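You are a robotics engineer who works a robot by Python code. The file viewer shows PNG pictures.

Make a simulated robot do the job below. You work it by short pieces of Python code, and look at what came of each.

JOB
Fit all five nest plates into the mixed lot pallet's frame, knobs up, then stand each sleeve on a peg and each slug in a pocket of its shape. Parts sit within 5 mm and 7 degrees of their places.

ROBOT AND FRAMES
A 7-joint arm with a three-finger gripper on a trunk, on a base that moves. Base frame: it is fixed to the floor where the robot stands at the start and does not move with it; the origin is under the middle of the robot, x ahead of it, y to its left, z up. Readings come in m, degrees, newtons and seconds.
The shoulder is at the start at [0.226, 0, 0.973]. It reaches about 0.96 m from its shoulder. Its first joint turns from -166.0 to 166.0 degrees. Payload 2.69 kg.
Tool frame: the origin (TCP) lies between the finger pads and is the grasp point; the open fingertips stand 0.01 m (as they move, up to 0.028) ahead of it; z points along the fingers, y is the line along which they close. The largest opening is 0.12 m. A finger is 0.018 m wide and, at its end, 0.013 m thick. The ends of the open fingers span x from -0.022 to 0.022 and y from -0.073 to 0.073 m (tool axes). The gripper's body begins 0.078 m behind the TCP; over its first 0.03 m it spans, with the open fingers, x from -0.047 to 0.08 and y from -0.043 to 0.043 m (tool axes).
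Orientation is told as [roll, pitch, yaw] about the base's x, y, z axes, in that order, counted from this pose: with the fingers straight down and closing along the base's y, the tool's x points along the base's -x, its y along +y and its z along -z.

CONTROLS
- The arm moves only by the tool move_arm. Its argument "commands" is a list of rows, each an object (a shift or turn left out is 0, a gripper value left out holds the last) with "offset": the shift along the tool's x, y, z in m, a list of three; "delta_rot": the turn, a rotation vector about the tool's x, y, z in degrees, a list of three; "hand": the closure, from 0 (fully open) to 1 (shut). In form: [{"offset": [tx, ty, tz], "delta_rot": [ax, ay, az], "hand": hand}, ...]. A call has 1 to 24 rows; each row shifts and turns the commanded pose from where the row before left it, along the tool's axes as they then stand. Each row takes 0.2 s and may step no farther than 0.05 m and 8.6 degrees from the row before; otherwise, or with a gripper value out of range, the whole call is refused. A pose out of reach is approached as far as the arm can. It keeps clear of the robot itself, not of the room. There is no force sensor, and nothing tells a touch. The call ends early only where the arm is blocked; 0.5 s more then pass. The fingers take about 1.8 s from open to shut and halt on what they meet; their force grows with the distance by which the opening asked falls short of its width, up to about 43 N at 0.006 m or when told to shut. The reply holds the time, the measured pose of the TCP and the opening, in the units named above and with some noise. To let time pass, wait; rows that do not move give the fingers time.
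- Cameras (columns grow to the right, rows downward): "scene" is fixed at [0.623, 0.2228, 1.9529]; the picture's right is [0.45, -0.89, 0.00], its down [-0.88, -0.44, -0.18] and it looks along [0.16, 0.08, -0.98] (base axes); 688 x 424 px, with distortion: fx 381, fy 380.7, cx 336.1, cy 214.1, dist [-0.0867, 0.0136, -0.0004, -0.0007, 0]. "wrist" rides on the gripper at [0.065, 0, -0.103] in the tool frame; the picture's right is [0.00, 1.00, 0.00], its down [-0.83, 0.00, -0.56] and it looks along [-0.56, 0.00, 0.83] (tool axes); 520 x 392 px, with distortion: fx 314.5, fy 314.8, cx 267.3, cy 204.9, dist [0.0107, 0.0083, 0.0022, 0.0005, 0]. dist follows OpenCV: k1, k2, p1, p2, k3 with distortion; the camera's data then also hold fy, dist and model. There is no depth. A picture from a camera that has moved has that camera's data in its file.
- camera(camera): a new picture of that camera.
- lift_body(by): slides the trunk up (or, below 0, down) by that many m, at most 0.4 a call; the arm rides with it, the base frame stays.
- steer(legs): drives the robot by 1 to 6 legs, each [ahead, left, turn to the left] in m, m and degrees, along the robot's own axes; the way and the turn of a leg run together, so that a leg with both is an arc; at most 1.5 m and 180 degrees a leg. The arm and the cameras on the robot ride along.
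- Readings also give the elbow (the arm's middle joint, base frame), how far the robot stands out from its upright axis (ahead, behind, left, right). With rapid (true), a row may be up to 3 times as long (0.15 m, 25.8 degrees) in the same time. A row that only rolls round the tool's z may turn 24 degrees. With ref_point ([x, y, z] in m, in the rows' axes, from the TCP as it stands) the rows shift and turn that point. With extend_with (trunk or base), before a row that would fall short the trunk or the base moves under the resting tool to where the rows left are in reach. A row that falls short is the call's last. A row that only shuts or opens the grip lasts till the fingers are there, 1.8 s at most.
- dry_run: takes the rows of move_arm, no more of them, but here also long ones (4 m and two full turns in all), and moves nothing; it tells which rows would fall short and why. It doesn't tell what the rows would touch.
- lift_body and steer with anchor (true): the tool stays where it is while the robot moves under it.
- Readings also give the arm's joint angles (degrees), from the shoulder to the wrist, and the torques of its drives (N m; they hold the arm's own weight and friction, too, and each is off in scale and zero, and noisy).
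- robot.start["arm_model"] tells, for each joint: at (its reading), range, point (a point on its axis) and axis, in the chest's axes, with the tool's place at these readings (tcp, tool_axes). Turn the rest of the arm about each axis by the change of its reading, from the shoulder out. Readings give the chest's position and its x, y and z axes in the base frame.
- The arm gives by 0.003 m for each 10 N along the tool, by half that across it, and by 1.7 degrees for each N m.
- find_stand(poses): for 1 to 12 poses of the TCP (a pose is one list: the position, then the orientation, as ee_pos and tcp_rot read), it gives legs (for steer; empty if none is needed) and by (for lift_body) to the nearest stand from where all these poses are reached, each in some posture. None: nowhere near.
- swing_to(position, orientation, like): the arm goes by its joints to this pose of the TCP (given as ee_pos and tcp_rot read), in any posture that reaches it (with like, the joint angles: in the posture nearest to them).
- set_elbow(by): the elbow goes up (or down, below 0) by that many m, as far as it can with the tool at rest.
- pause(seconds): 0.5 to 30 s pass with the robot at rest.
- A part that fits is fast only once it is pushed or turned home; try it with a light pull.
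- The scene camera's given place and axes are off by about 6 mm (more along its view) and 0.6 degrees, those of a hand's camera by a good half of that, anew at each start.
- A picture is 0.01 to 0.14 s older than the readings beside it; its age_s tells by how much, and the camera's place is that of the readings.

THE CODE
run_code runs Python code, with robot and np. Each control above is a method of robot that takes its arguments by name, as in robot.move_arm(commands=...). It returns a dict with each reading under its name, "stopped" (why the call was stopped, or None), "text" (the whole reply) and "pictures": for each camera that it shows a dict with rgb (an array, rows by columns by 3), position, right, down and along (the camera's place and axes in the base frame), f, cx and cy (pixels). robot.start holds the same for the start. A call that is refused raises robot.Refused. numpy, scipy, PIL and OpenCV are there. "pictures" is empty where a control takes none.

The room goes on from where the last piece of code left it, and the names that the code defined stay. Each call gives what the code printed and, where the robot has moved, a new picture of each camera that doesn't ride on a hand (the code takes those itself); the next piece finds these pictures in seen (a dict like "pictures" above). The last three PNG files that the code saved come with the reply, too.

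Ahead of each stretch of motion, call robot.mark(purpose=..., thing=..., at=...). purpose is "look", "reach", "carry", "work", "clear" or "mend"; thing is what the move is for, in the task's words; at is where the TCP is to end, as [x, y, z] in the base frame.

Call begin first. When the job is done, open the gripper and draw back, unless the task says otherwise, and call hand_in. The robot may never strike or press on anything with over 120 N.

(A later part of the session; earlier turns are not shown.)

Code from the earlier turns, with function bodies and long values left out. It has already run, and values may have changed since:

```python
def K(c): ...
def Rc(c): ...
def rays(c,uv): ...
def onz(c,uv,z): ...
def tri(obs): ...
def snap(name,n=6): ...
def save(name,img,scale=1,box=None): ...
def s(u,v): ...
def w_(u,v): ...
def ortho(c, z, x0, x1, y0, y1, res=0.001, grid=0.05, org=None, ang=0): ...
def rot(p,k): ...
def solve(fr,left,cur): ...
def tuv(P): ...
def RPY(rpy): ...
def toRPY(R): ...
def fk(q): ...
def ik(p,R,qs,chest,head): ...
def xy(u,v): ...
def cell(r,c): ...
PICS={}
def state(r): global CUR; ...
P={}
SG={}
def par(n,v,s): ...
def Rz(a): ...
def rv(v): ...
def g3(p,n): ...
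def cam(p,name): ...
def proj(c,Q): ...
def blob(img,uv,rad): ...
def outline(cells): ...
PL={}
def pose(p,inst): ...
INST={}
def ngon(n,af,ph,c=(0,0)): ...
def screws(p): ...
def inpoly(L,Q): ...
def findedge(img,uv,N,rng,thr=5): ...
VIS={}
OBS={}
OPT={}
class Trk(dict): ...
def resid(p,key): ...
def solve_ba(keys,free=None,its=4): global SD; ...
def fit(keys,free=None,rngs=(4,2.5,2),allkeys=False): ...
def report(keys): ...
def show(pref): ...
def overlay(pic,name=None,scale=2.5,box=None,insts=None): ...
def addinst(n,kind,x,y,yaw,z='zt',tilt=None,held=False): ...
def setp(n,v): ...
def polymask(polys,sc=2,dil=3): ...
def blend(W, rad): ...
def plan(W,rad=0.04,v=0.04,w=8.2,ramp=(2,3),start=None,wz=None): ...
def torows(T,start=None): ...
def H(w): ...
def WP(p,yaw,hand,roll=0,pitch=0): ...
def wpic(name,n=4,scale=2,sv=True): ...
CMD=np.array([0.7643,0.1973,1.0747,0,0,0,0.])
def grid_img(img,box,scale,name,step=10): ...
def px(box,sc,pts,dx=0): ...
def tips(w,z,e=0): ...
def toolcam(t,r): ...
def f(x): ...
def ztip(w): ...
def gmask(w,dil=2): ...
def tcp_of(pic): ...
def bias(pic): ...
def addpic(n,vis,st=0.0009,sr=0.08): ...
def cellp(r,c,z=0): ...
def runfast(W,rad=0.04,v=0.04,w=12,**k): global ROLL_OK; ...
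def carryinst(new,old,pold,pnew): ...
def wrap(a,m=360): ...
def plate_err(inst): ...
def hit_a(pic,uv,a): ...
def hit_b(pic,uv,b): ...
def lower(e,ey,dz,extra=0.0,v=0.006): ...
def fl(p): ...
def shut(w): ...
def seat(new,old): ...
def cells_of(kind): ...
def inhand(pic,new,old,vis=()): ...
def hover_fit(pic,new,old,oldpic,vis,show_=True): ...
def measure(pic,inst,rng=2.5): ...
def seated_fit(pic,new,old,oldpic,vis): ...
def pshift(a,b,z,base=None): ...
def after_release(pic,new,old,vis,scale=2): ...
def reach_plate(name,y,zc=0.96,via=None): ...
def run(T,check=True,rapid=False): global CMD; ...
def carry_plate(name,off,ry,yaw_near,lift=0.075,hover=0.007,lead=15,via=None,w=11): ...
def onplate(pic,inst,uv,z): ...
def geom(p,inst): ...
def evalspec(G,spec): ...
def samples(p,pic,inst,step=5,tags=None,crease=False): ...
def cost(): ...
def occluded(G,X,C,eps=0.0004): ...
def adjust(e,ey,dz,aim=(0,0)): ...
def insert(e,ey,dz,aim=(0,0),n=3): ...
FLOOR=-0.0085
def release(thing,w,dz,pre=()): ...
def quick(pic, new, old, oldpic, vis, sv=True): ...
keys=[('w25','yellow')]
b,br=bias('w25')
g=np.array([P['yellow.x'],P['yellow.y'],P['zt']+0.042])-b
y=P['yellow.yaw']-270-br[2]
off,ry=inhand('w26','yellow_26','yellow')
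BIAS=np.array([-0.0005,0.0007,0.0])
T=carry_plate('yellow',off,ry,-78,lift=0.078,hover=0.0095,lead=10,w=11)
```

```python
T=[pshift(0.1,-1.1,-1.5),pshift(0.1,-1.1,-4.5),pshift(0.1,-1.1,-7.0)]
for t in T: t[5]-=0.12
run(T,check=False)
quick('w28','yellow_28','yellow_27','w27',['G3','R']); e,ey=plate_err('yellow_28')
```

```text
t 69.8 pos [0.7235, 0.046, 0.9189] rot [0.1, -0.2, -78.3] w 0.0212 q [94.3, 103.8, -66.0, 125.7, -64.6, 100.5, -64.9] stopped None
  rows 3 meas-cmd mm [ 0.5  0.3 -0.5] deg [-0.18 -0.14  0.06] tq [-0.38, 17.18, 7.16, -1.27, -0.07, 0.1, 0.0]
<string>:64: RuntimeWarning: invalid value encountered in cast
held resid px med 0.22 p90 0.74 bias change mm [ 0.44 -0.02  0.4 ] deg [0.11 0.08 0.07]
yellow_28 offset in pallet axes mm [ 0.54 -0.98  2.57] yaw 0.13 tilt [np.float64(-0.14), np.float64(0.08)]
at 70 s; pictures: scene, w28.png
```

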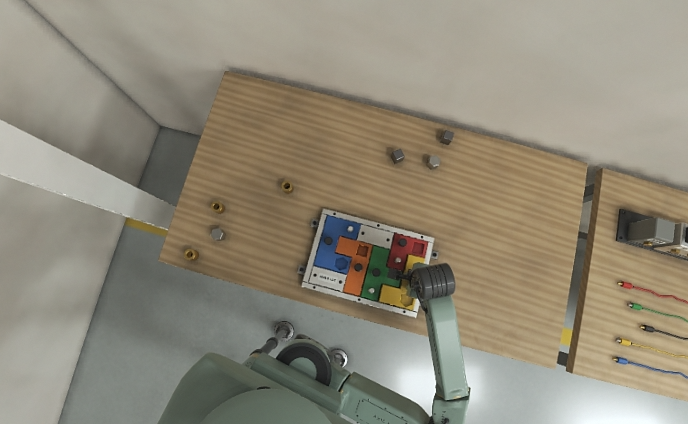

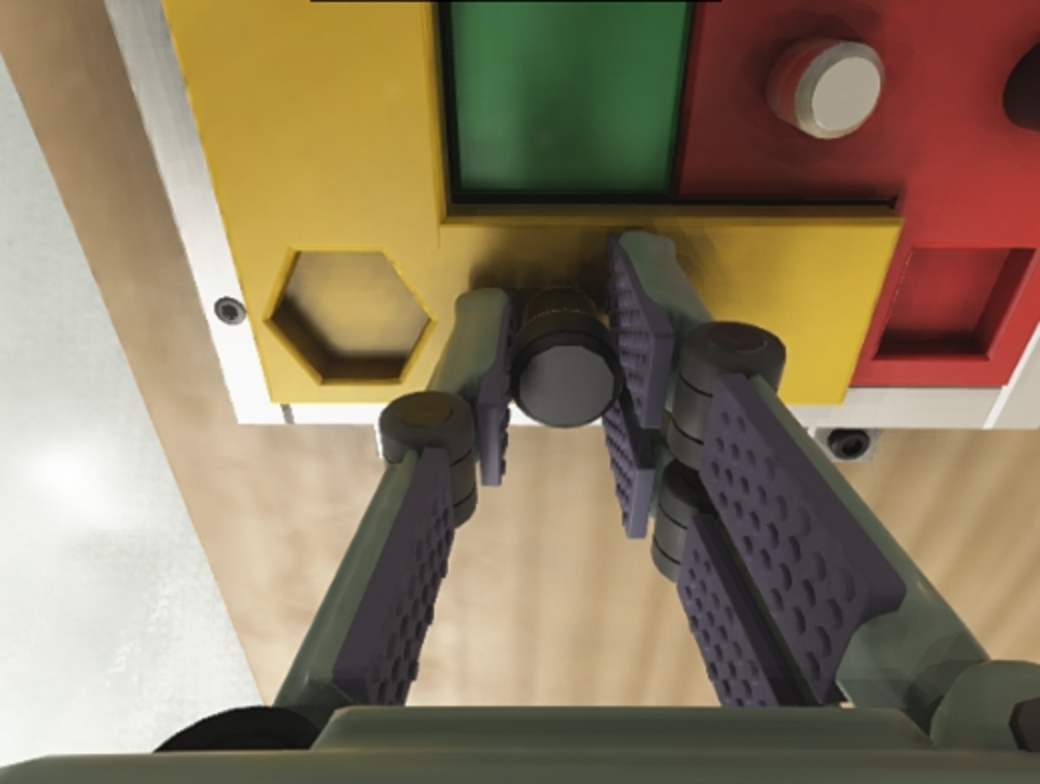

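```python
run([pshift(0,1.1,-0.4),pshift(0,1.1,-2.0),pshift(0,1.0,-5.0)],check=False)
quick('w29','yellow_29','yellow_28','w28',['G3','R'],sv=False); e,ey=plate_err('yellow_29')
b=bias('w29')[0]-bias('w28')[0]
if b[2]<0.0012 and e[2]<-0.001:
    dz=(e[2]-FLOOR)*1000+0.3
    run([pshift(0,-0.1,-dz*0.6),pshift(0,-0.1,-dz)],check=False)
    quick('w30','yellow_30','yellow_29','w29',['G3','R']); e,ey=plate_err('yellow_30')
else: save('w29.png',PICS['w29']['rgb'],2)
```

```text
t 70.7 pos [0.7225, 0.048, 0.9139] rot [0.0, -0.2, -78.3] w 0.0212 q [94.3, 103.5, -66.5, 126.3, -65.1, 100.1, -64.6] stopped None
  rows 3 meas-cmd mm [-0.3  1.3 -0.5] deg [-0.2  -0.04  0.06] tq [-0.81, 17.22, 6.96, -0.95, 0.03, 0.05, -0.01]
held resid px med 0.41 p90 0.91 bias change mm [-0.18 -0.24 -0.43] deg [ 0.04 -0.02 -0.02]
yellow_29 offset in pallet axes mm [ 0.34 -0.16 -2.87] yaw 0.11 tilt [np.float64(-0.1), np.float64(0.06)]
t 71.4 pos [0.7219, 0.0484, 0.9075] rot [0.0, -0.1, -78.3] w 0.0212 q [94.4, 103.0, -67.1, 126.8, -65.7, 99.8, -64.6] stopped None
  rows 2 meas-cmd mm [-0.9  1.8 -1. ] deg [-0.1  -0.02  0.06] tq [0.02, 16.25, 6.15, -0.84, 0.21, 0.25, -0.1]
held resid px med 0.40 p90 0.88 bias change mm [-0.38 -0.05  0.45] deg [-0.02  0.03  0.06]
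yellow_30 offset in pallet axes mm [-0.07 -0.25 -8.35] yaw 0.17 tilt [np.float64(-0.12), np.float64(0.09)]
at 71 s; pictures: scene, w30.png
```

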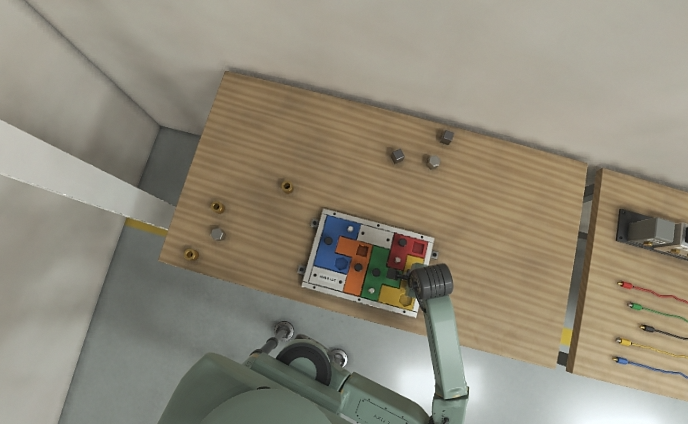

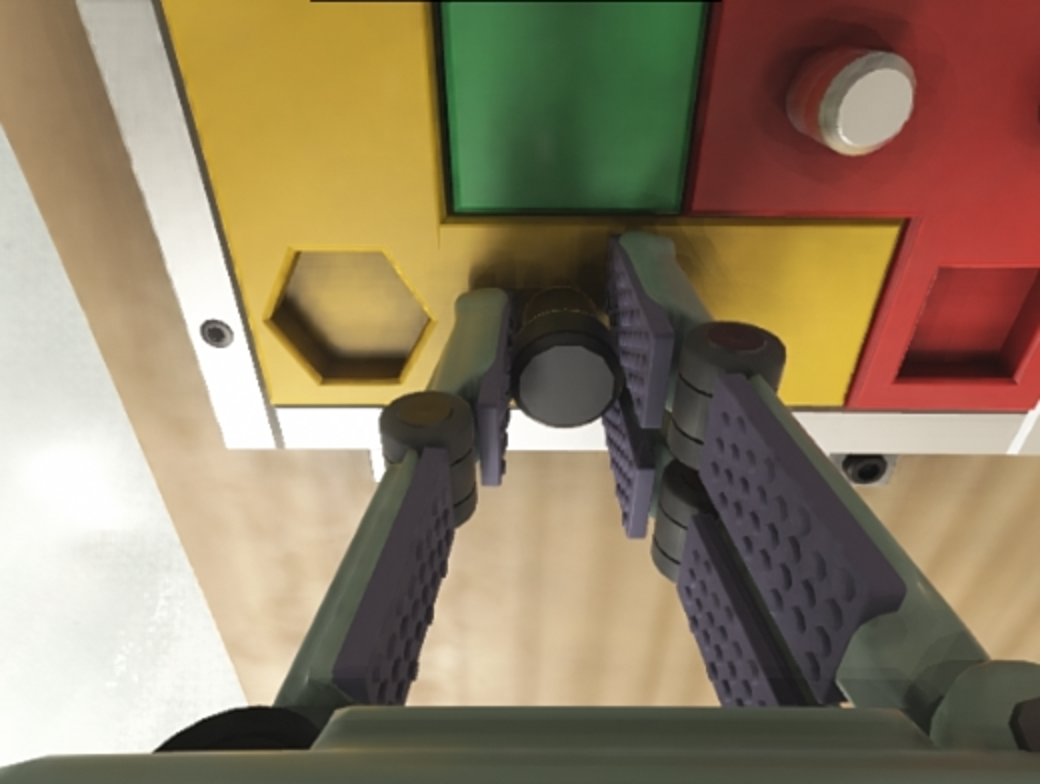

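```python
release('yellow nest plate',0.038,0.045)
addinst('R2','red',P['R.x'],P['R.y'],P['R.yaw'],z='zf')
c=wpic('w31',sv=False); seat('Y','yellow_30'); addpic('w31',['pal','Y','G3','R2']); keys=[('w31',i) for i in VIS['w31']]
fit(keys,free=lambda n:n.startswith(('w31.','Y.','R2.')),rngs=(5,3,2)); report(keys); overlay('w31',scale=2)
for i in ('Y','R2'): plate_err(i)
for i in ('sl1','sl2','sl3'): show([i+'.'])
g=np.array([P['sl1.x'],P['sl1.y'],P['zt']+0.04])
robot.mark(purpose='reach',thing='sleeve',at=fl(g))
run(plan([WP((CMD[:3]+g)/2*[1,1,0]+[0,0,0.975],-45,H(0.05)),WP(np.r_[g[:2],0.94],-10,H(0.055))],rad=0.15,v=0.048,w=8.5,ramp=(2,3)))
c=wpic('w32')
```

```text
t 73.2 pos [0.7205, 0.0475, 0.9518] rot [0.0, -0.1, -78.3] w 0.0382 q [93.9, 105.9, -62.2, 122.8, -60.9, 103.3, -65.3] stopped None
  rows 5 meas-cmd mm [-2.3  0.9 -1.7] deg [-0.1  -0.02  0.06] tq [-0.99, 17.12, 6.25, -1.24, -0.01, 0.19, -0.01]
('w31', 'pal') 122 scr 2 med|r|px 0.28
('w31', 'Y') 69 scr 0 med|r|px 0.14
('w31', 'G3') 0 scr 0 med|r|px -1.00
('w31', 'R2') 80 scr 0 med|r|px 0.21
Y offset in pallet axes mm [-0.28  0.14 -8.18] yaw 0.29 tilt [0, 0]
R2 offset in pallet axes mm [ 0.39 -0.75 -8.18] yaw -0.11 tilt [0, 0]
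sl1.x=0.8136(0.0000); sl1.y=0.4849(0.0000); sl1.yaw=0.0000(0.0000)
sl2.x=0.6669(0.0000); sl2.y=0.6405(0.0000); sl2.yaw=0.0000(0.0000)
sl3.x=0.5105(0.0000); sl3.y=0.6408(0.0000); sl3.yaw=0.0000(0.0000)
t 76.2 pos [0.8121, 0.4857, 0.9396] rot [-0.1, -0.2, -10.0] w 0.0545 q [18.4, 111.8, -78.3, 98.3, -66.7, 97.7, -86.3] stopped None
  rows 12 meas-cmd mm [-1.5  0.8 -0.4] deg [-0.13 -0.18 -0.  ] tq [-0.61, 20.31, 7.08, -1.08, 0.01, 0.25, -0.02]
at 76 s; pictures: scene, w31_o.png, w32.png
```

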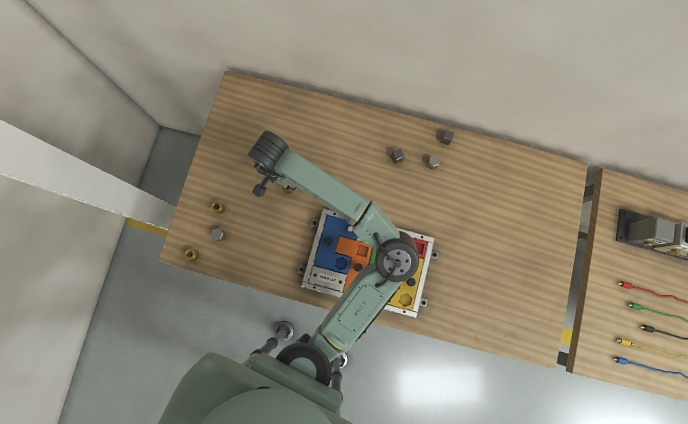

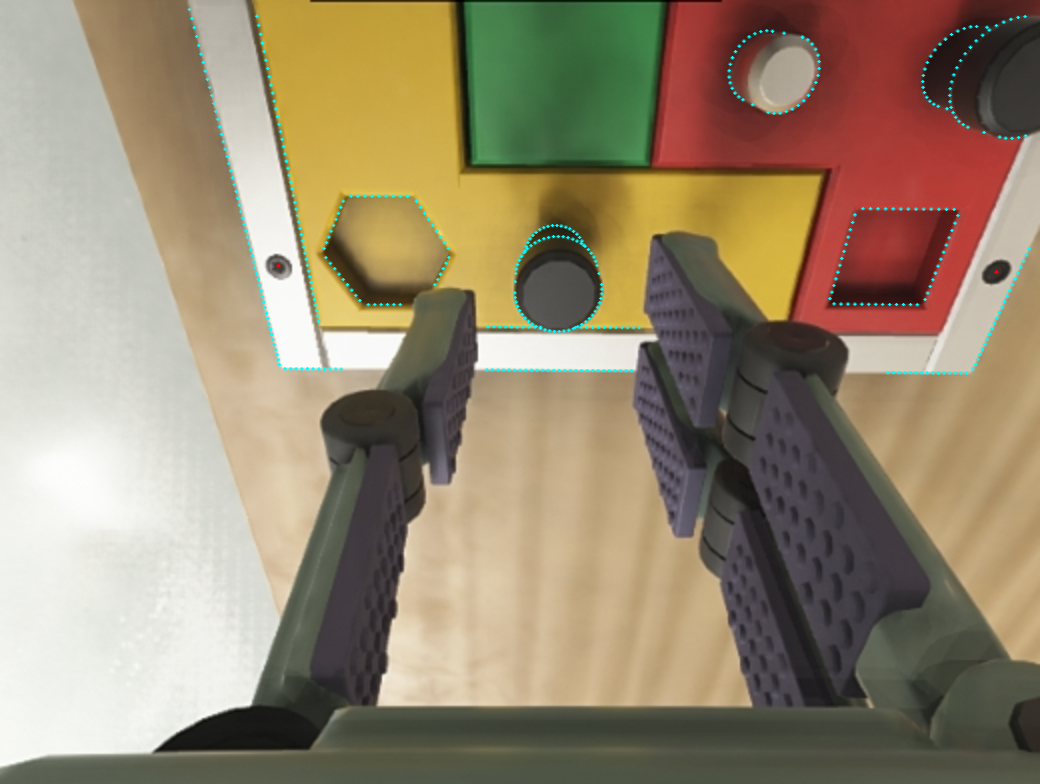

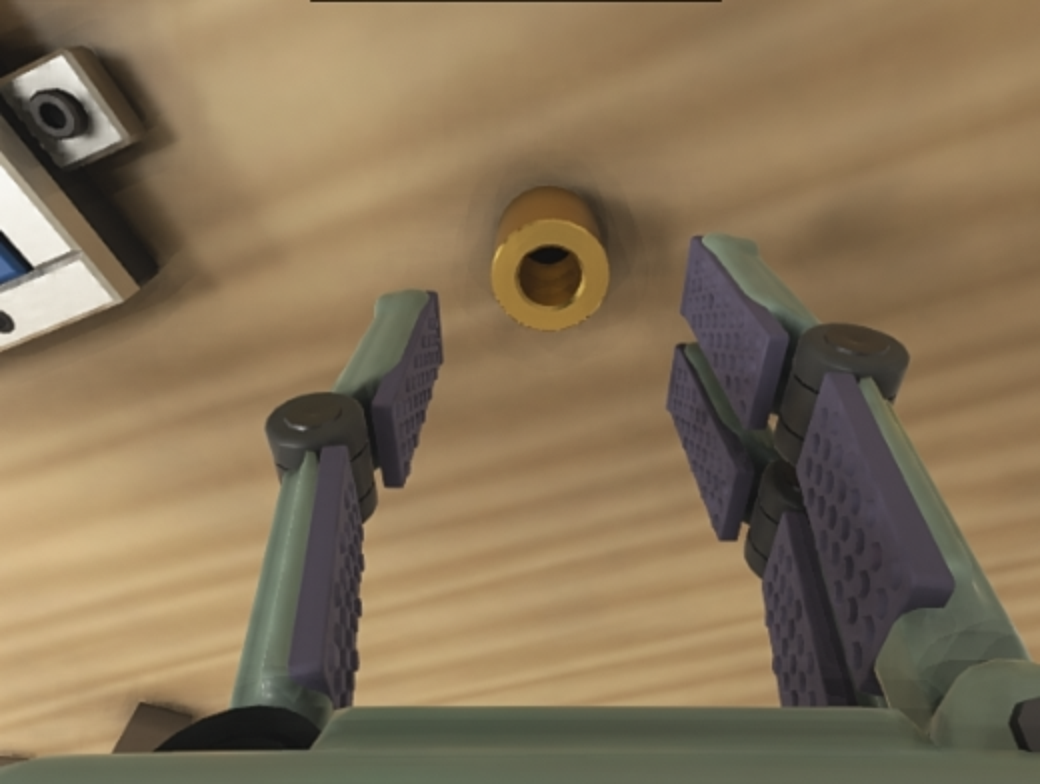

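```python
addpic('w32',['sl1','pal']); c=cam(P,'w32')
for z in (0.883,0.888,0.893):
    a=onz(c,[w_(491,272),w_(610,272),w_(550,331),w_(550,219),w_(517,277),w_(583,277)],z); print(z,np.round((a[0]+a[1])/2,4),np.linalg.norm(a[0]-a[1]),np.linalg.norm(a[4]-a[5]),np.round((a[2]+a[3])/2,4))
a=onz(c,[w_(548,186)],P['zt']); print(a)
cs=cam(P,'s0'); print(tri([(cs,s(547,544)),(c,w_(550,275))]))
par('slh',0.04,0.005); par('slr',0.016,0.003); par('sli',0.009,0.002)
a=onz(c,[w_(550,276)],0.888)[0]; P['sl1.x'],P['sl1.y']=a[:2]
keys=[('w32','sl1')]
fit(keys,free=lambda n:n.startswith(('sl1.','slr','slh','sli')),rngs=(5,3,2)); fit([('s0',i) for i in('sl1','sl2','sl3')]+keys,rngs=(2,),allkeys=True); report(keys); show(['slr','slh','sli','pr','ph','sl1.','sl2.','sl3.']); overlay('w32',scale=8,box=(220,80,330,180))
```

```text
0.883 [0.8104 0.4856 0.883 ] 0.03196517264281031 0.01781256101874687 [0.812  0.4852 0.883 ]
0.888 [0.8084 0.4858 0.888 ] 0.030972332673458447 0.01725930192224367 [0.81   0.4854 0.888 ]
0.893 [0.8065 0.486  0.893 ] 0.0299794927041066 0.01670604282574049 [0.808  0.4856 0.893 ]
[[0.79705537 0.48778107 0.84778941]]
(array([0.8132158 , 0.48552485, 0.87925406]), [array([0.04, 0.2 ]), array([0.77, 0.76])])
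('w32', 'sl1') 73 scr 0 med|r|px 0.17
pr=0.0079(0.0000); ph=0.0170(0.0001); slr=0.0161(0.0001); slh=0.0322(0.0007); sli=0.0088(0.0001); sl1.x=0.8134(0.0007); sl1.y=0.4853(0.0007); sl1.yaw=0.0000(0.0000); sl2.x=0.6668(0.0010); sl2.y=0.6415(0.0011); sl2.yaw=0.0000(0.0000); sl3.x=0.5100(0.0010); sl3.y=0.6417(0.0011); sl3.yaw=0.0000(0.0000)
at 76 s; pictures: w32_o.png
```

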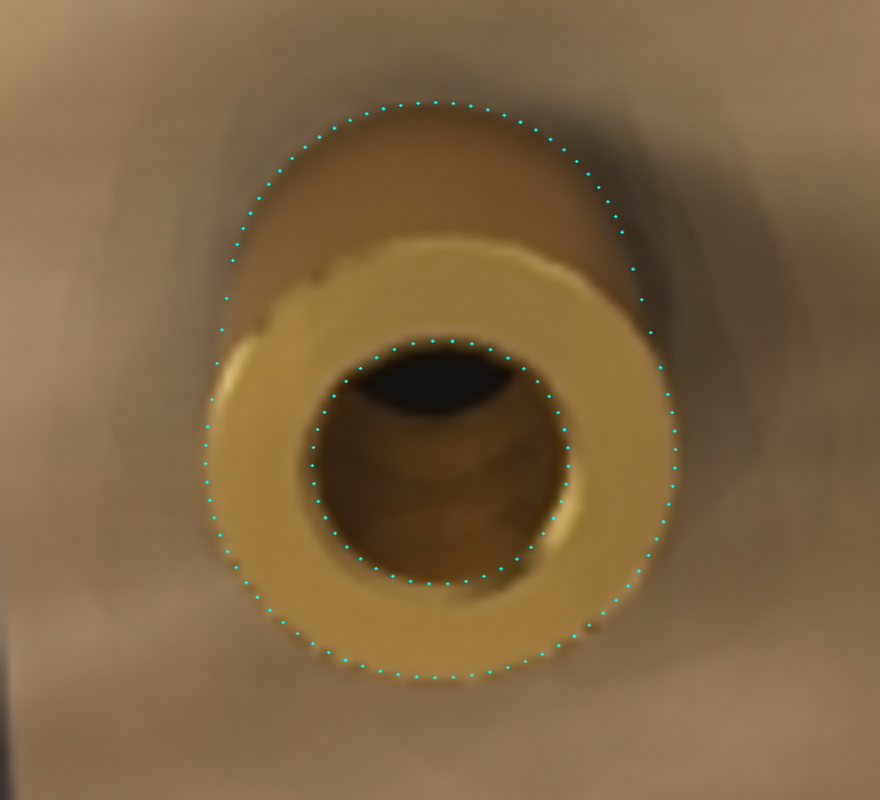

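```python
def grasp_part(name,pic,y,dz=0.036,wopen=0.048,wshut=0.018):
    b,br=bias(pic); g=np.array([P[name+'.x'],P[name+'.y'],P['zt']+dz])-b; print('shift mm',np.round((g-CMD[:3])*1000,1))
    m=g.copy(); m[2]=g[2]+(CMD[2]-g[2])*0.6
    run(plan([WP(m,y,H(wopen+0.002)),WP(g,y,H(wopen))],rad=0.01,v=0.022))
    shut(wshut)
def inhand2(pic,new,old,vis=(),tilt=0.5):
    addpic(pic,[new]+list(vis)); addinst(new,INST[old]['kind'],P[old+'.x'],P[old+'.y'],P[old+'.yaw'],z=P['zt'],tilt=tilt,held=True); SG[new+'.z']=0.0015
    keys=[(pic,i) for i in VIS[pic]]
    fit(keys,free=lambda n:n.startswith(new+'.'),rngs=(8,5,3,2)); report(keys)
    p_,R_=tcp_of(pic); R,t=pose(P,new); Rr=R_.T@R
    print('in hand mm',np.round(R_.T@(t-p_)*1000,2),'axis in tool',np.round(np.degrees(Rr[:2,2]),2),'yaw',round(P[new+'.yaw'],2))
    return R_.T@(t-p_),Rr
grasp_part('sl1','w32',-10); c=wpic('w33',sv=False)
off,Rr=inhand2('w33','sl1_33','sl1'); overlay('w33')
```

```text
shift mm [ -0.1  -1.8 -56. ]
t 77.5 pos [0.8126, 0.4831, 0.8842] rot [-0.3, -0.1, -10.1] w 0.0483 q [19.5, 107.9, -82.5, 103.0, -71.0, 93.2, -84.7] stopped None
  rows 5 meas-cmd mm [-0.9 -0.   0.2] deg [-0.31 -0.05 -0.1 ] tq [0.02, 21.11, 7.82, -0.32, -0.09, 0.07, -0.04]
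t 78.5 pos [0.8127, 0.4831, 0.8844] rot [-0.3, -0.1, -10.1] w 0.0321 q [19.5, 107.9, -82.5, 102.9, -71.0, 93.2, -84.7] stopped None
  rows 1 meas-cmd mm [-0.8 -0.   0.4] deg [-0.31 -0.05 -0.1 ] tq [-0.25, 21.34, 7.23, -0.33, 0.0, 0.29, -0.03]
('w33', 'sl1_33') 75 scr 0 med|r|px 0.16
in hand mm [ 0.55 -0.17 33.75] axis in tool [ 0.39 -0.54] yaw 0
at 79 s; pictures: scene, w33_o.png
```

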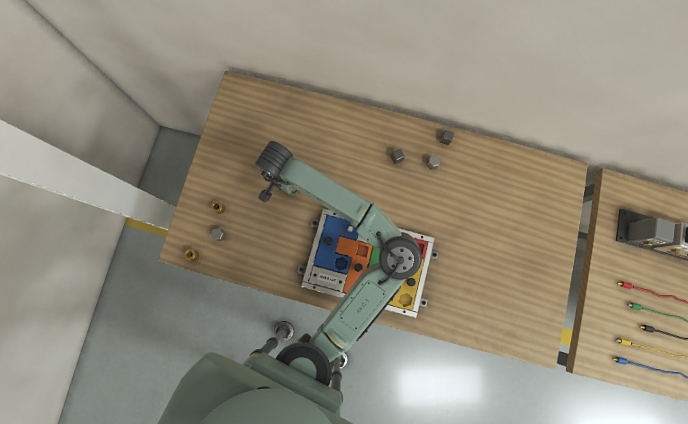

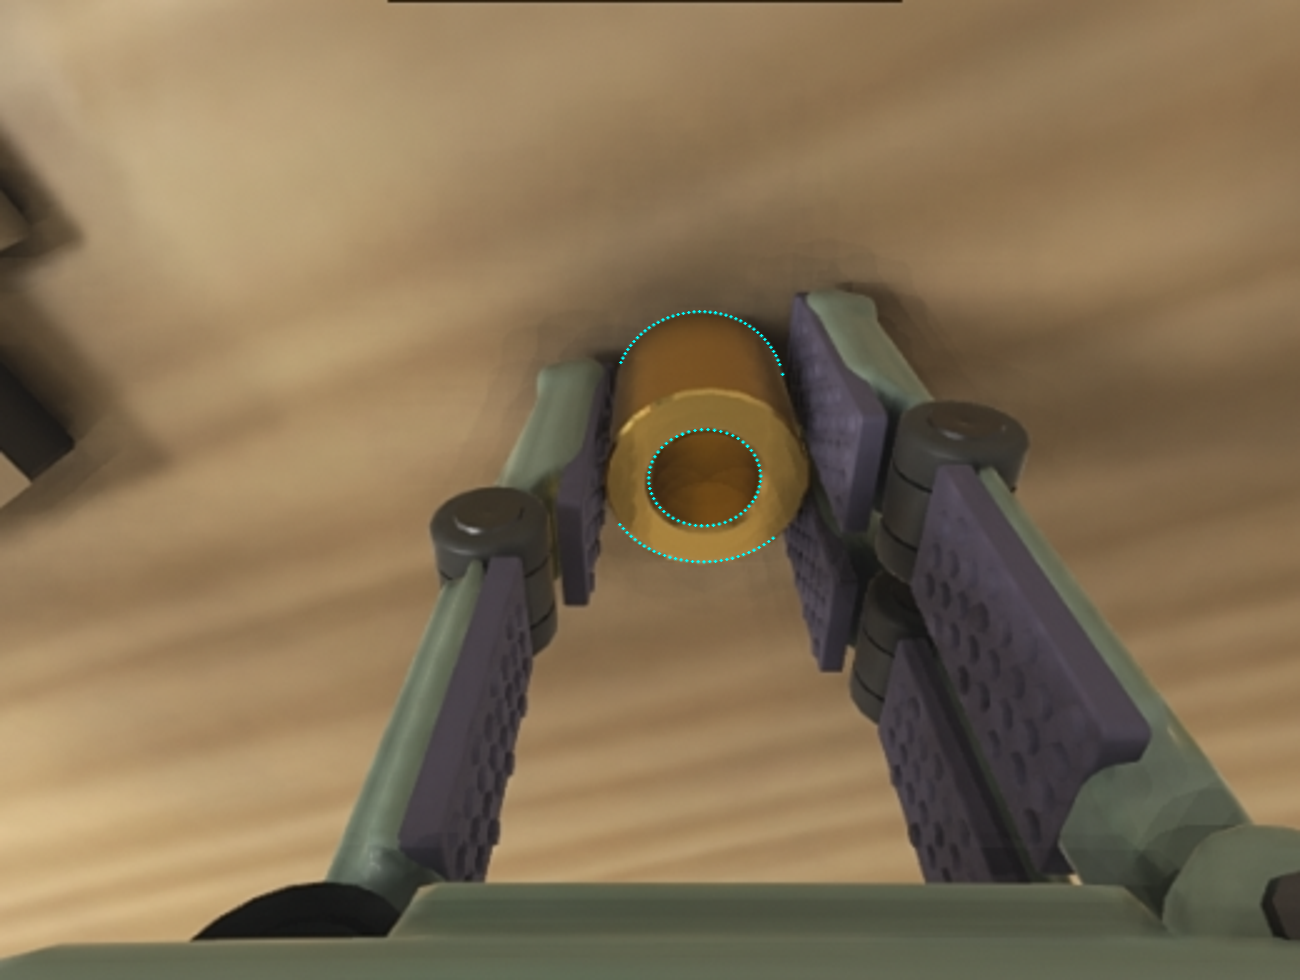

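```python
del P['sl1_33.z']; INST['sl1_33']['z']='zt'
par('slz',0.0008,0.0004)
_geom2=geom
def geom(p,inst):
    G=_geom2(p,inst)
    if INST[inst]['kind']=='sleeve': G[0]=G[0][:3]+(p['slz'],)+G[0][4:]
    return G
fit([('w32','sl1'),('w33','sl1_33')],rngs=(2,2),allkeys=True); report([('w32','sl1'),('w33','sl1_33')]); show(['slr','slh','sli','slz','zt','sl1.','sl1_33.','w33.','w32.','sl2.','sl3.'])
p_,R_=tcp_of('w33'); R,t=pose(P,'sl1_33'); off=R_.T@(t-p_); print(off*1000,np.degrees((R_.T@R)[:2,2]),bias('w33'),bias('w32'))
```

```text
('w32', 'sl1') 72 scr 0 med|r|px 0.15
('w33', 'sl1_33') 73 scr 0 med|r|px 0.16
zt=0.8479(0.0008); slr=0.0162(0.0001); slh=0.0330(0.0005); sli=0.0088(0.0001); sl1.x=0.8133(0.0007); sl1.y=0.4852(0.0007); sl1.yaw=0.0000(0.0000); sl2.x=0.6668(0.0010); sl2.y=0.6412(0.0011); sl2.yaw=0.0000(0.0000); sl3.x=0.5101(0.0010); sl3.y=0.6414(0.0011); sl3.yaw=0.0000(0.0000); w32.t0=-0.0002(0.0007); w32.r0=0.0187(0.0770); w32.t1=-0.0010(0.0007); w32.r1=-0.0034(0.0772); w32.t2=0.0008(0.0007); w32.r2=0.0017(0.0798); w33.t0=-0.0004(0.0009); w33.r0=-0.0052(0.0792); w33.t1=-0.0003(0.0009); w33.r1=0.0254(0.0792); w33.t2=-0.0005(0.0006); w33.r2=0.0001(0.0800); sl1_33.x=0.8126(0.0010); sl1_33.y=0.4833(0.0009); sl1_33.yaw=0.0000(0.0000); sl1_33.rx=0.2357(0.2209); sl1_33.ry=-0.6008(0.3113); slz=0.0009(0.0004)
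[ 0.46811683 -0.15823825 34.76295142] [ 0.40452109 -0.40947587] (array([-0.00041575,  0.00032538, -0.00137387]), array([-0.09596601, -0.13060032, -0.14080146])) (array([-0.00014143,  0.00207738,  0.00055993]), array([-0.03120906, -0.20160338, -0.08089651]))
at 79 s; pictures: none, as the robot has not moved
```

```python
def feat(inst,f):
    R,t=pose(P,inst); return R@np.r_[PL[INST[inst]['kind']]['feat'][f]*P['pitch'],P['t']]+t
def part_err(inst,plate,f):
    R,t=pose(P,inst); Rp,_=pose(P,'pal'); e=Rp.T@(t-feat(plate,f)); ey=0
    if f!='peg': ey=wrap(P[inst+'.yaw']-P[plate+'.yaw']-P[INST[plate]['kind']+'_ph'],90 if f=='sq' else 60)
    print(inst,'offset mm',np.round(e*1000,2),'yaw',round(ey,2),'tilt',np.round(np.degrees((Rp.T@R)[:2,2]),2)); return e,ey
def carry_part(thing,plate,f,off,ye,hover,zc=0.965,depth=0.0,lead=0.0,w=8.5,roll=0,pitch=0):
    h=CMD[6]; tg=feat(plate,f)+[0,0,hover]-RPY([roll,pitch,ye])@off-BIAS
    robot.mark(purpose='carry',thing=thing,at=fl(tg-[0,0,hover+depth]))
    W=[WP(np.r_[CMD[:2],zc],CMD[5]+lead,h,*CMD[3:5]),WP(np.r_[tg[:2],zc],ye,h,roll,pitch),WP(tg+[0,0,0.012],ye,h,roll,pitch)]
    T=plan(W,rad=0.025,w=w,v=0.045,ramp=(2,1.5))
    T=np.vstack([T]+[WP(tg+[0,0,d],ye,h,roll,pitch) for d in (0.005,0.0015,0)]); return T
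def part_hover(pic,new,old,oldpic,vis,moved=(),sv=True):
    c=wpic(pic,sv=False); addpic(pic,['pal',new]+list(vis)); carryinst(new,old,oldpic,pic)
    keys=[(pic,i) for i in ['pal']+list(vis)]
    fit(keys,free=lambda n:n.startswith(pic+'.'),rngs=(5,3)); fit(keys,rngs=(2,),allkeys=True); carryinst(new,old,oldpic,pic)
    measure(pic,new,rng=4); r=resid(P,(pic,new))*0.6; del OBS[(pic,new)]; report(keys)
    print('held resid px med %.2f p90 %.2f'%(np.median(np.abs(r)),np.percentile(np.abs(r),90)),'bias',np.round(bias(pic)[0]*1000,2),np.round(bias(pic)[1],2))
    if sv: overlay(pic)
BIAS=np.array([-0.0004,0.0008,-0.0003])
T=carry_part('sleeve','B','peg',off,-10,0.025,zc=0.968); print(len(T)); run(T)
part_hover('w34','sl1_34','sl1_33','w33',['B','O','G3','R2']); e,_=part_err('sl1_34','B','peg'); plate_err('B');
```

```text
12
t 81.2 pos [0.7814, 0.2637, 0.9365] rot [-0.2, -0.1, -10.1] w 0.0321 q [56.2, 106.7, -66.6, 120.3, -63.6, 100.7, -99.8] stopped None
  rows 12 meas-cmd mm [-0.9  1.2 -0.3] deg [-0.21 -0.06 -0.1 ] tq [-0.74, 17.13, 6.84, -1.06, -0.11, 0.04, 0.0]
('w34', 'pal') 165 scr 2 med|r|px 0.25
('w34', 'B') 23 scr 0 med|r|px 0.36
('w34', 'O') 36 scr 0 med|r|px 0.15
('w34', 'G3') 3 scr 0 med|r|px 0.03
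('w34', 'R2') 39 scr 0 med|r|px 0.32
held resid px med 0.29 p90 1.94 bias [0.08 0.89 0.02] [-0.09 -0.21 -0.08]
sl1_34 offset mm [ 0.63 -0.12 25.32] yaw 0 tilt [-0.73 -0.12]
B offset in pallet axes mm [ 0.61 -0.24 -8.06] yaw 0.13 tilt [0, 0]
at 81 s; pictures: scene, w34_o.png
```

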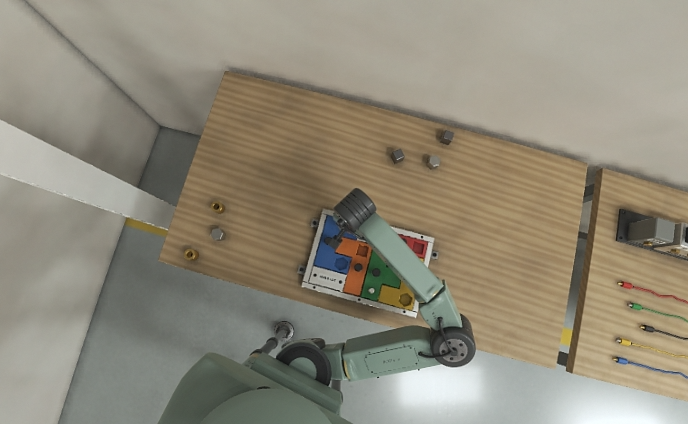

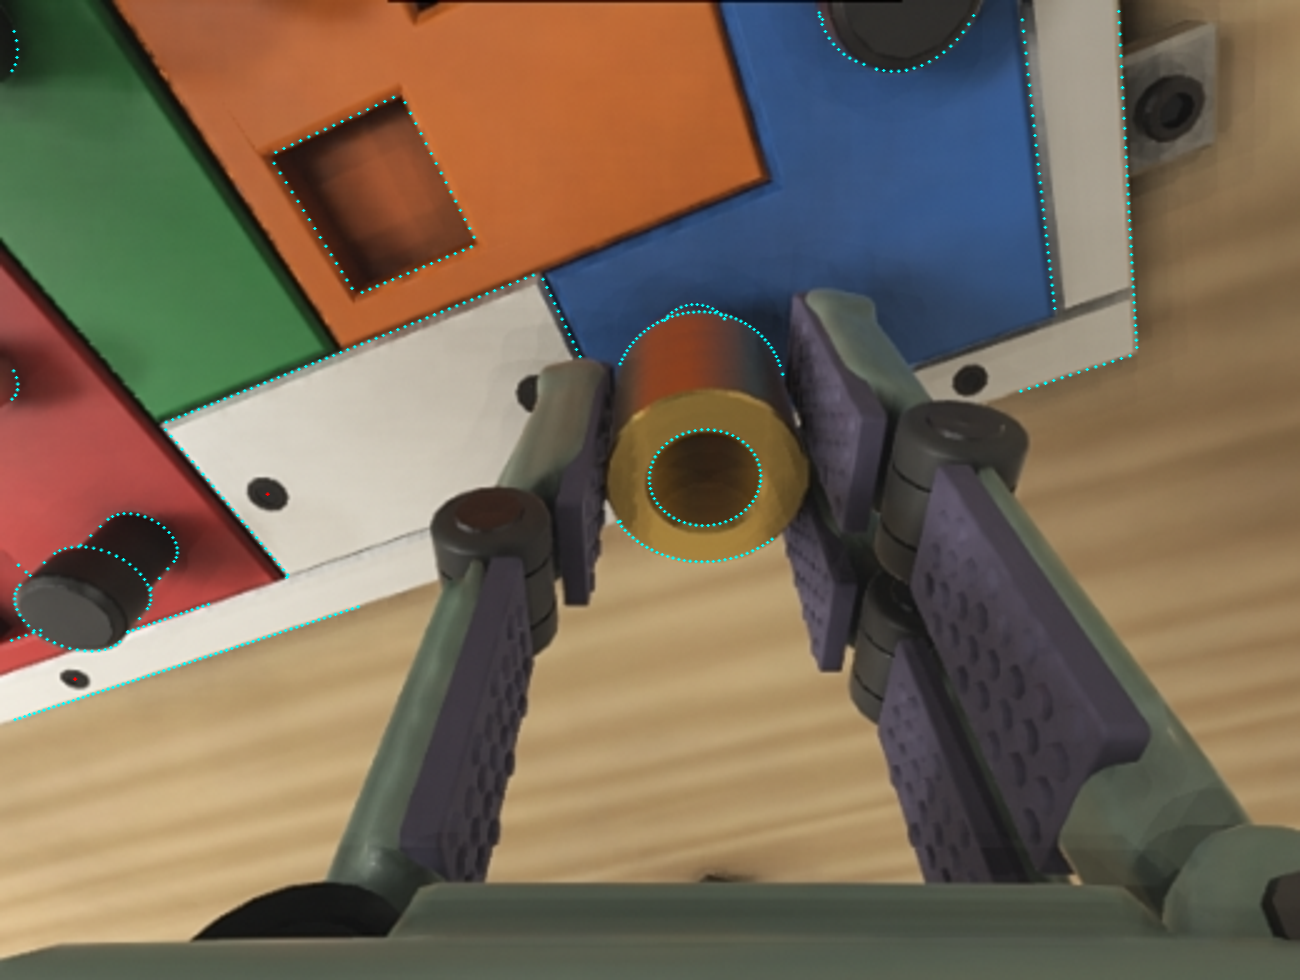

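```python
def quick2(pic,new,old,oldpic,vis,sv=True):
    c=wpic(pic,sv=sv); addpic(pic,['pal',new]+list(vis)); carryinst(new,old,oldpic,pic)
    keys=[(pic,i) for i in ['pal']+list(vis)]
    fit(keys,free=lambda n:n.startswith(pic+'.'),rngs=(5,3,2)); carryinst(new,old,oldpic,pic)
    o=OPT.get(new); OPT[new]=dict(tags=['bore']) if INST[new]['kind']=='sleeve' else {}
    measure(pic,new,rng=4); r=resid(P,(pic,new))*0.6; del OBS[(pic,new)]
    b=bias(pic); b0=bias(oldpic); db=(b[0]-b0[0])*1000
    print('held resid px med %.2f p90 %.2f'%(np.median(np.abs(r)),np.percentile(np.abs(r),90)),'bias change mm',np.round(db,2),'deg',np.round(b[1]-b0[1],2))
    return db,np.median(np.abs(r))
def put(n,tag,plate,f,vis,e,engage,bottom,ey=0,drift=(0.3,0.0),press=0.5):
    # n: number of the hover picture
    dz=e[2]*1000-engage; a,b=-e[0]*1000+drift[0],-e[1]*1000+drift[1]
    T=[pshift(a,b,-dz*k) for k in (0.15,0.55,1)]
    for t in T: t[5]-=ey
    run(T,check=False)
    db,res=quick2('w%d'%(n+1),tag+'_%d'%(n+1),tag+'_%d'%n,'w%d'%n,vis,sv=False); e,ey=part_err(tag+'_%d'%(n+1),plate,f)
    if db[2]>1.3 or res>0.7:
        save('a.png',PICS['w%d'%(n+1)]['rgb'],2); print('NOT FREE'); return False
    dz=e[2]*1000-bottom+press; a,b=np.clip(-e[:2]*1000*0.7,-0.6,0.6)
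    ks=(0.35,0.75,1) if dz>8 else (0.6,1)
    run([pshift(a,b,-dz*k) for k in ks],check=False)
    db,res=quick2('w%d'%(n+2),tag+'_%d'%(n+2),tag+'_%d'%(n+1),'w%d'%(n+1),vis); part_err(tag+'_%d'%(n+2),plate,f); return True
VV=['B','O','G3','R2']
put(34,'sl1','B','peg',VV,e,14,0)
```

```text
t 82.2 pos [0.7804, 0.2635, 0.9246] rot [-0.3, -0.1, -10.0] w 0.0321 q [56.7, 106.6, -68.0, 121.3, -64.3, 99.3, -99.9] stopped None
  rows 3 meas-cmd mm [-1.5  0.9 -0.9] deg [-0.31 -0.05 -0.  ] tq [-1.17, 16.95, 6.77, -1.38, -0.13, 0.07, -0.02]
held resid px med 0.67 p90 2.29 bias change mm [-0.31 -0.3  -0.47] deg [-0.06 -0.06 -0.  ]
sl1_35 offset mm [-0.04 -0.28 13.53] yaw 0 tilt [-0.78 -0.06]
t 83.3 pos [0.7816, 0.2639, 0.9107] rot [-0.3, -0.1, -10.1] w 0.0321 q [56.6, 105.7, -69.4, 122.4, -65.7, 98.3, -99.4] stopped None
  rows 3 meas-cmd mm [-0.3  1.1 -0.8] deg [-0.31 -0.05 -0.1 ] tq [-0.18, 16.44, 6.65, -0.92, 0.05, 0.03, -0.06]
held resid px med 0.49 p90 2.90 bias change mm [0.03 0.77 0.5 ] deg [ 0.02  0.02 -0.  ]
sl1_36 offset mm [ 0.16  0.68 -0.  ] yaw 0 tilt [-0.76 -0.08]
at 83 s; pictures: scene, w36.png
```

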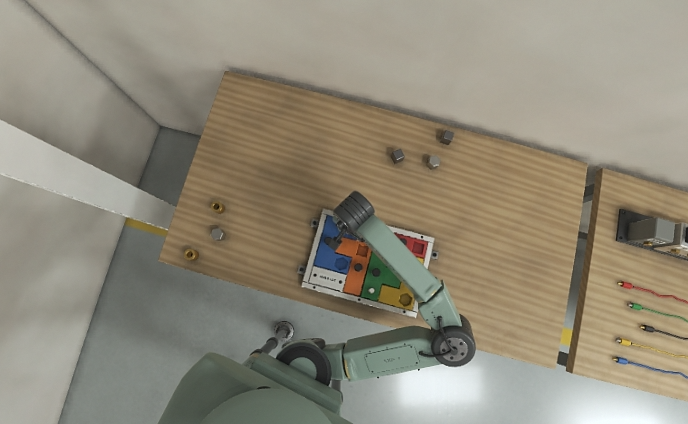

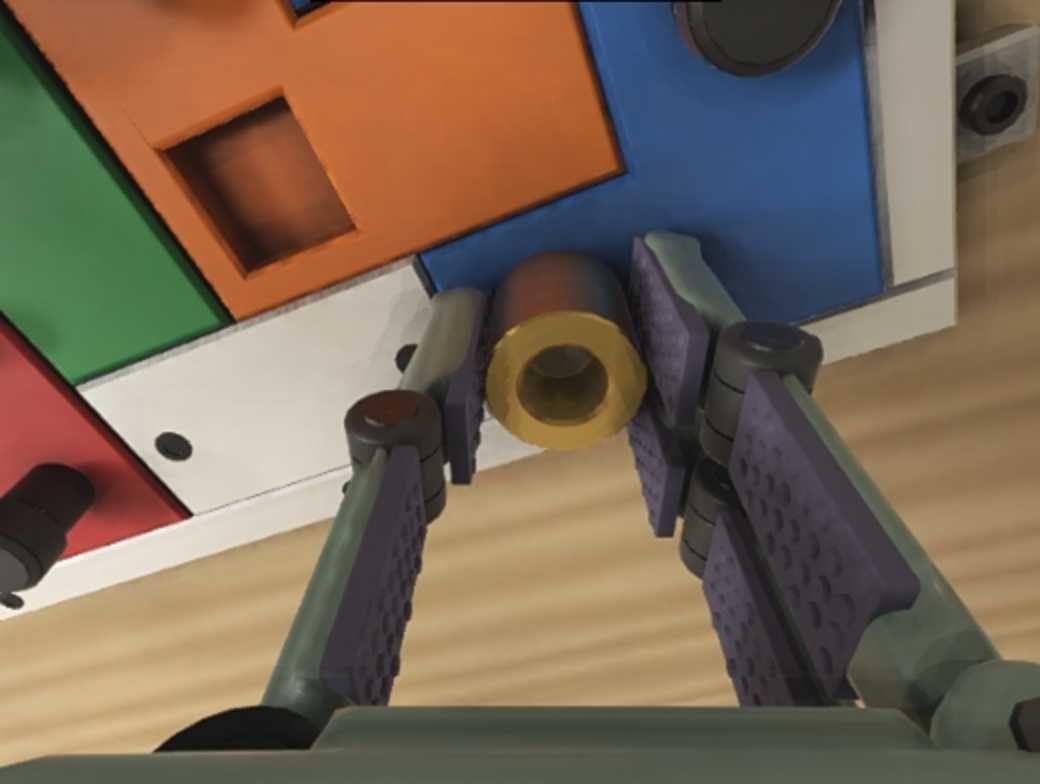

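```python
def placed(pic,new,old,vis,z=None):
    c=wpic(pic,sv=False); addinst(new,INST[old]['kind'],P[old+'.x'],P[old+'.y'],P[old+'.yaw'],z=P[old+'.z'],tilt=0.5); SG[new+'.z']=0.003
    addpic(pic,['pal',new]+list(vis)); keys=[(pic,i) for i in ['pal']+list(vis)]
    fit(keys,free=lambda n:n.startswith(pic+'.'),rngs=(5,3,2)); fit([(pic,new)],free=lambda n:n.startswith(new+'.'),rngs=(4,2)); report(keys+[(pic,new)]); del OBS[(pic,new)]; overlay(pic,scale=2)
def reach_part(name,thing,y,dz=0.036,zc=0.96,wopen=0.05,wshut=0.018,via=None):
    g=np.array([P[name+'.x'],P[name+'.y'],P['zt']+dz])-BIAS
    robot.mark(purpose='reach',thing=thing,at=fl(g))
    run(plan((via or [])+[WP(np.r_[g[:2],zc],y,H(wopen+0.004)),WP(g,y,H(wopen))],rad=0.025,v=0.045,w=8.5,ramp=(2,4)))
    shut(wshut)
release('sleeve',0.048,0.048)
placed('w37','S1','sl1_36',VV); part_err('S1','B','peg')
BIAS=np.array([-0.0002,0.001,-0.0006])
reach_part('sl2','sleeve',0); c=wpic('w38',sv=False)
off,Rr=inhand2('w38','sl2_38','sl2'); overlay('w38',scale=2)
```

```text
t 85.2 pos [0.7822, 0.2629, 0.9588] rot [-0.2, -0.1, -10.1] w 0.0478 q [56.1, 108.7, -64.4, 118.1, -61.0, 102.2, -100.4] stopped None
  rows 5 meas-cmd mm [ 0.3  0.1 -0.7] deg [-0.21 -0.06 -0.1 ] tq [-1.07, 17.6, 6.62, -1.45, 0.0, 0.27, -0.03]
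('w37', 'pal') 186 scr 2 med|r|px 0.26
('w37', 'B') 16 scr 0 med|r|px 0.26
('w37', 'O') 32 scr 0 med|r|px 0.11
('w37', 'G3') 13 scr 0 med|r|px 0.27
('w37', 'R2') 64 scr 0 med|r|px 0.29
('w37', 'S1') 75 scr 0 med|r|px 0.17
S1 offset mm [0.25 0.55 0.15] yaw 0 tilt [-0.34 -0.16]
t 88.2 pos [0.6665, 0.6402, 0.8834] rot [-0.2, -0.1, -0.1] w 0.0507 q [-7.8, 108.1, -84.0, 99.4, -71.2, 92.9, -71.2] stopped None
  rows 13 meas-cmd mm [-0.5 -0.  -1. ] deg [-0.2 -0.1 -0.1] tq [-0.2, 21.62, 7.77, -0.5, -0.07, 0.04, -0.05]
t 89.4 pos [0.6665, 0.6401, 0.8834] rot [-0.2, -0.1, -0.2] w 0.0318 q [-7.8, 108.1, -84.0, 99.4, -71.2, 93.0, -71.2] stopped None
  rows 1 meas-cmd mm [-0.5 -0.1 -1. ] deg [-0.2 -0.1 -0.2] tq [-0.73, 22.05, 7.57, -0.82, -0.02, 0.07, -0.02]
('w38', 'sl2_38') 67 scr 0 med|r|px 0.16
in hand mm [ 0.34 -0.14 34.6 ] axis in tool [ 0.37 -0.48] yaw 0
at 89 s; pictures: scene, w37_o.png, w38_o.png
```

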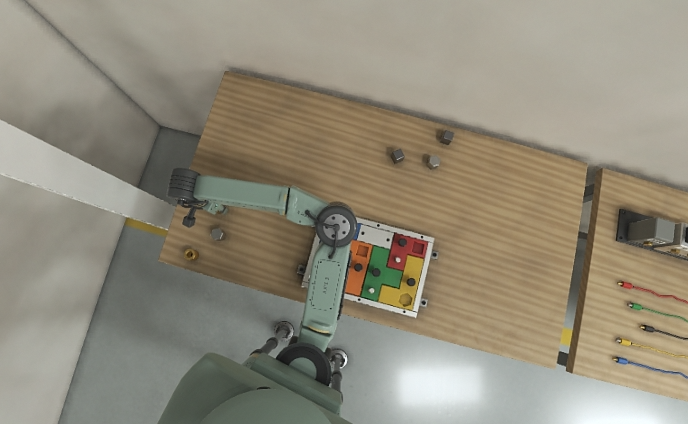

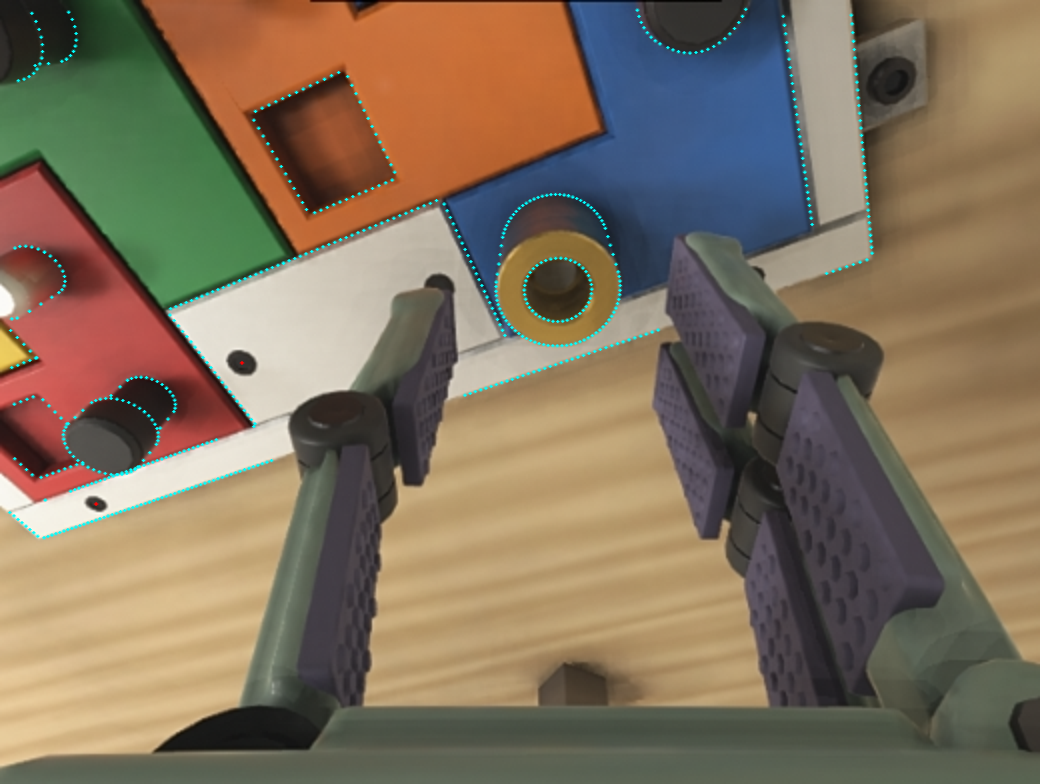

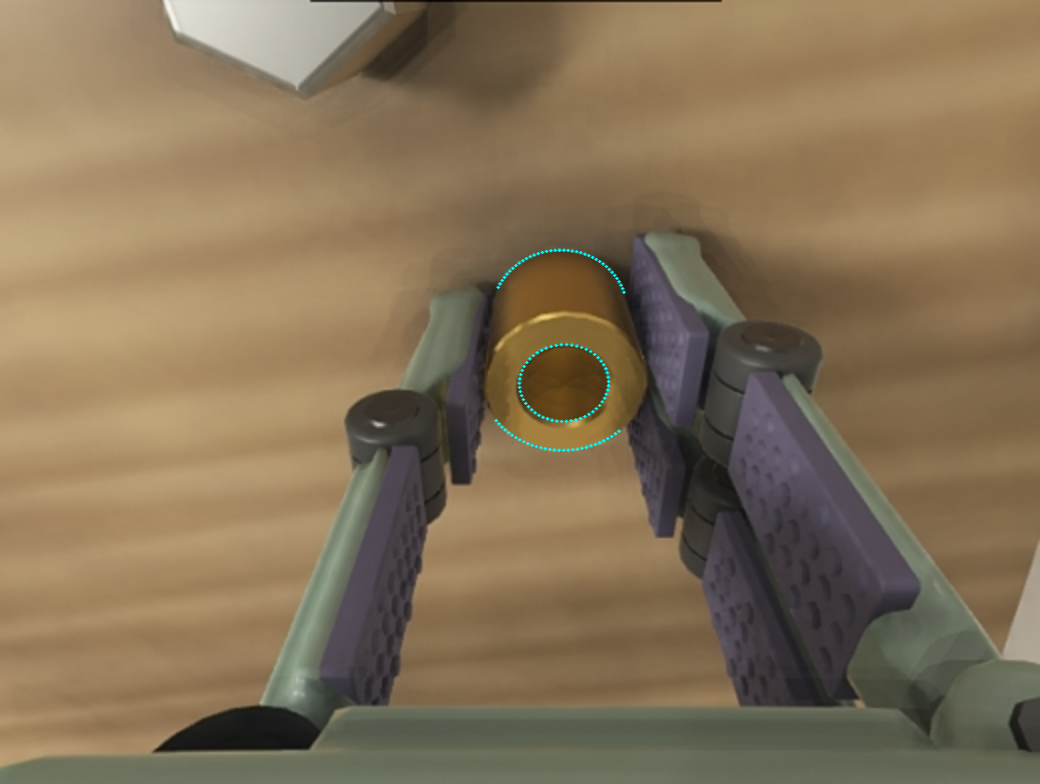

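```python
BIAS=np.array([-0.0002,0.0008,-0.0003])
T=carry_part('sleeve','R2','peg',off,11.4,0.025,zc=0.968); print(len(T)); run(T)
VV=['B','O','G3','R2','Y']
part_hover('w39','sl2_39','sl2_38','w38',VV); e,_=part_err('sl2_39','R2','peg'); plate_err('R2');
```

```text
19
t 93.8 pos [0.762, 0.1055, 0.9363] rot [0.0, 0.0, 11.4] w 0.0318 q [81.0, 104.2, -64.6, 121.6, -64.0, 103.1, -144.5] stopped None
  rows 19 meas-cmd mm [-0.5  0.6 -0.4] deg [0. 0. 0.] tq [-0.17, 17.23, 7.16, -1.41, 0.0, 0.18, -0.04]
('w39', 'pal') 115 scr 0 med|r|px 0.23
('w39', 'B') 0 scr 0 med|r|px -1.00
('w39', 'O') 53 scr 0 med|r|px 0.11
('w39', 'G3') 48 scr 0 med|r|px 0.22
('w39', 'R2') 30 scr 0 med|r|px 0.14
('w39', 'Y') 41 scr 0 med|r|px 0.20
held resid px med 0.51 p90 1.80 bias [-0.52  1.   -0.22] [-0.01 -0.    0.02]
sl2_39 offset mm [-0.22  0.15 25.03] yaw 0 tilt [-0.27 -0.48]
R2 offset in pallet axes mm [ 0.37 -0.71 -8.08] yaw -0.12 tilt [0, 0]
at 94 s; pictures: scene, w39_o.png
```

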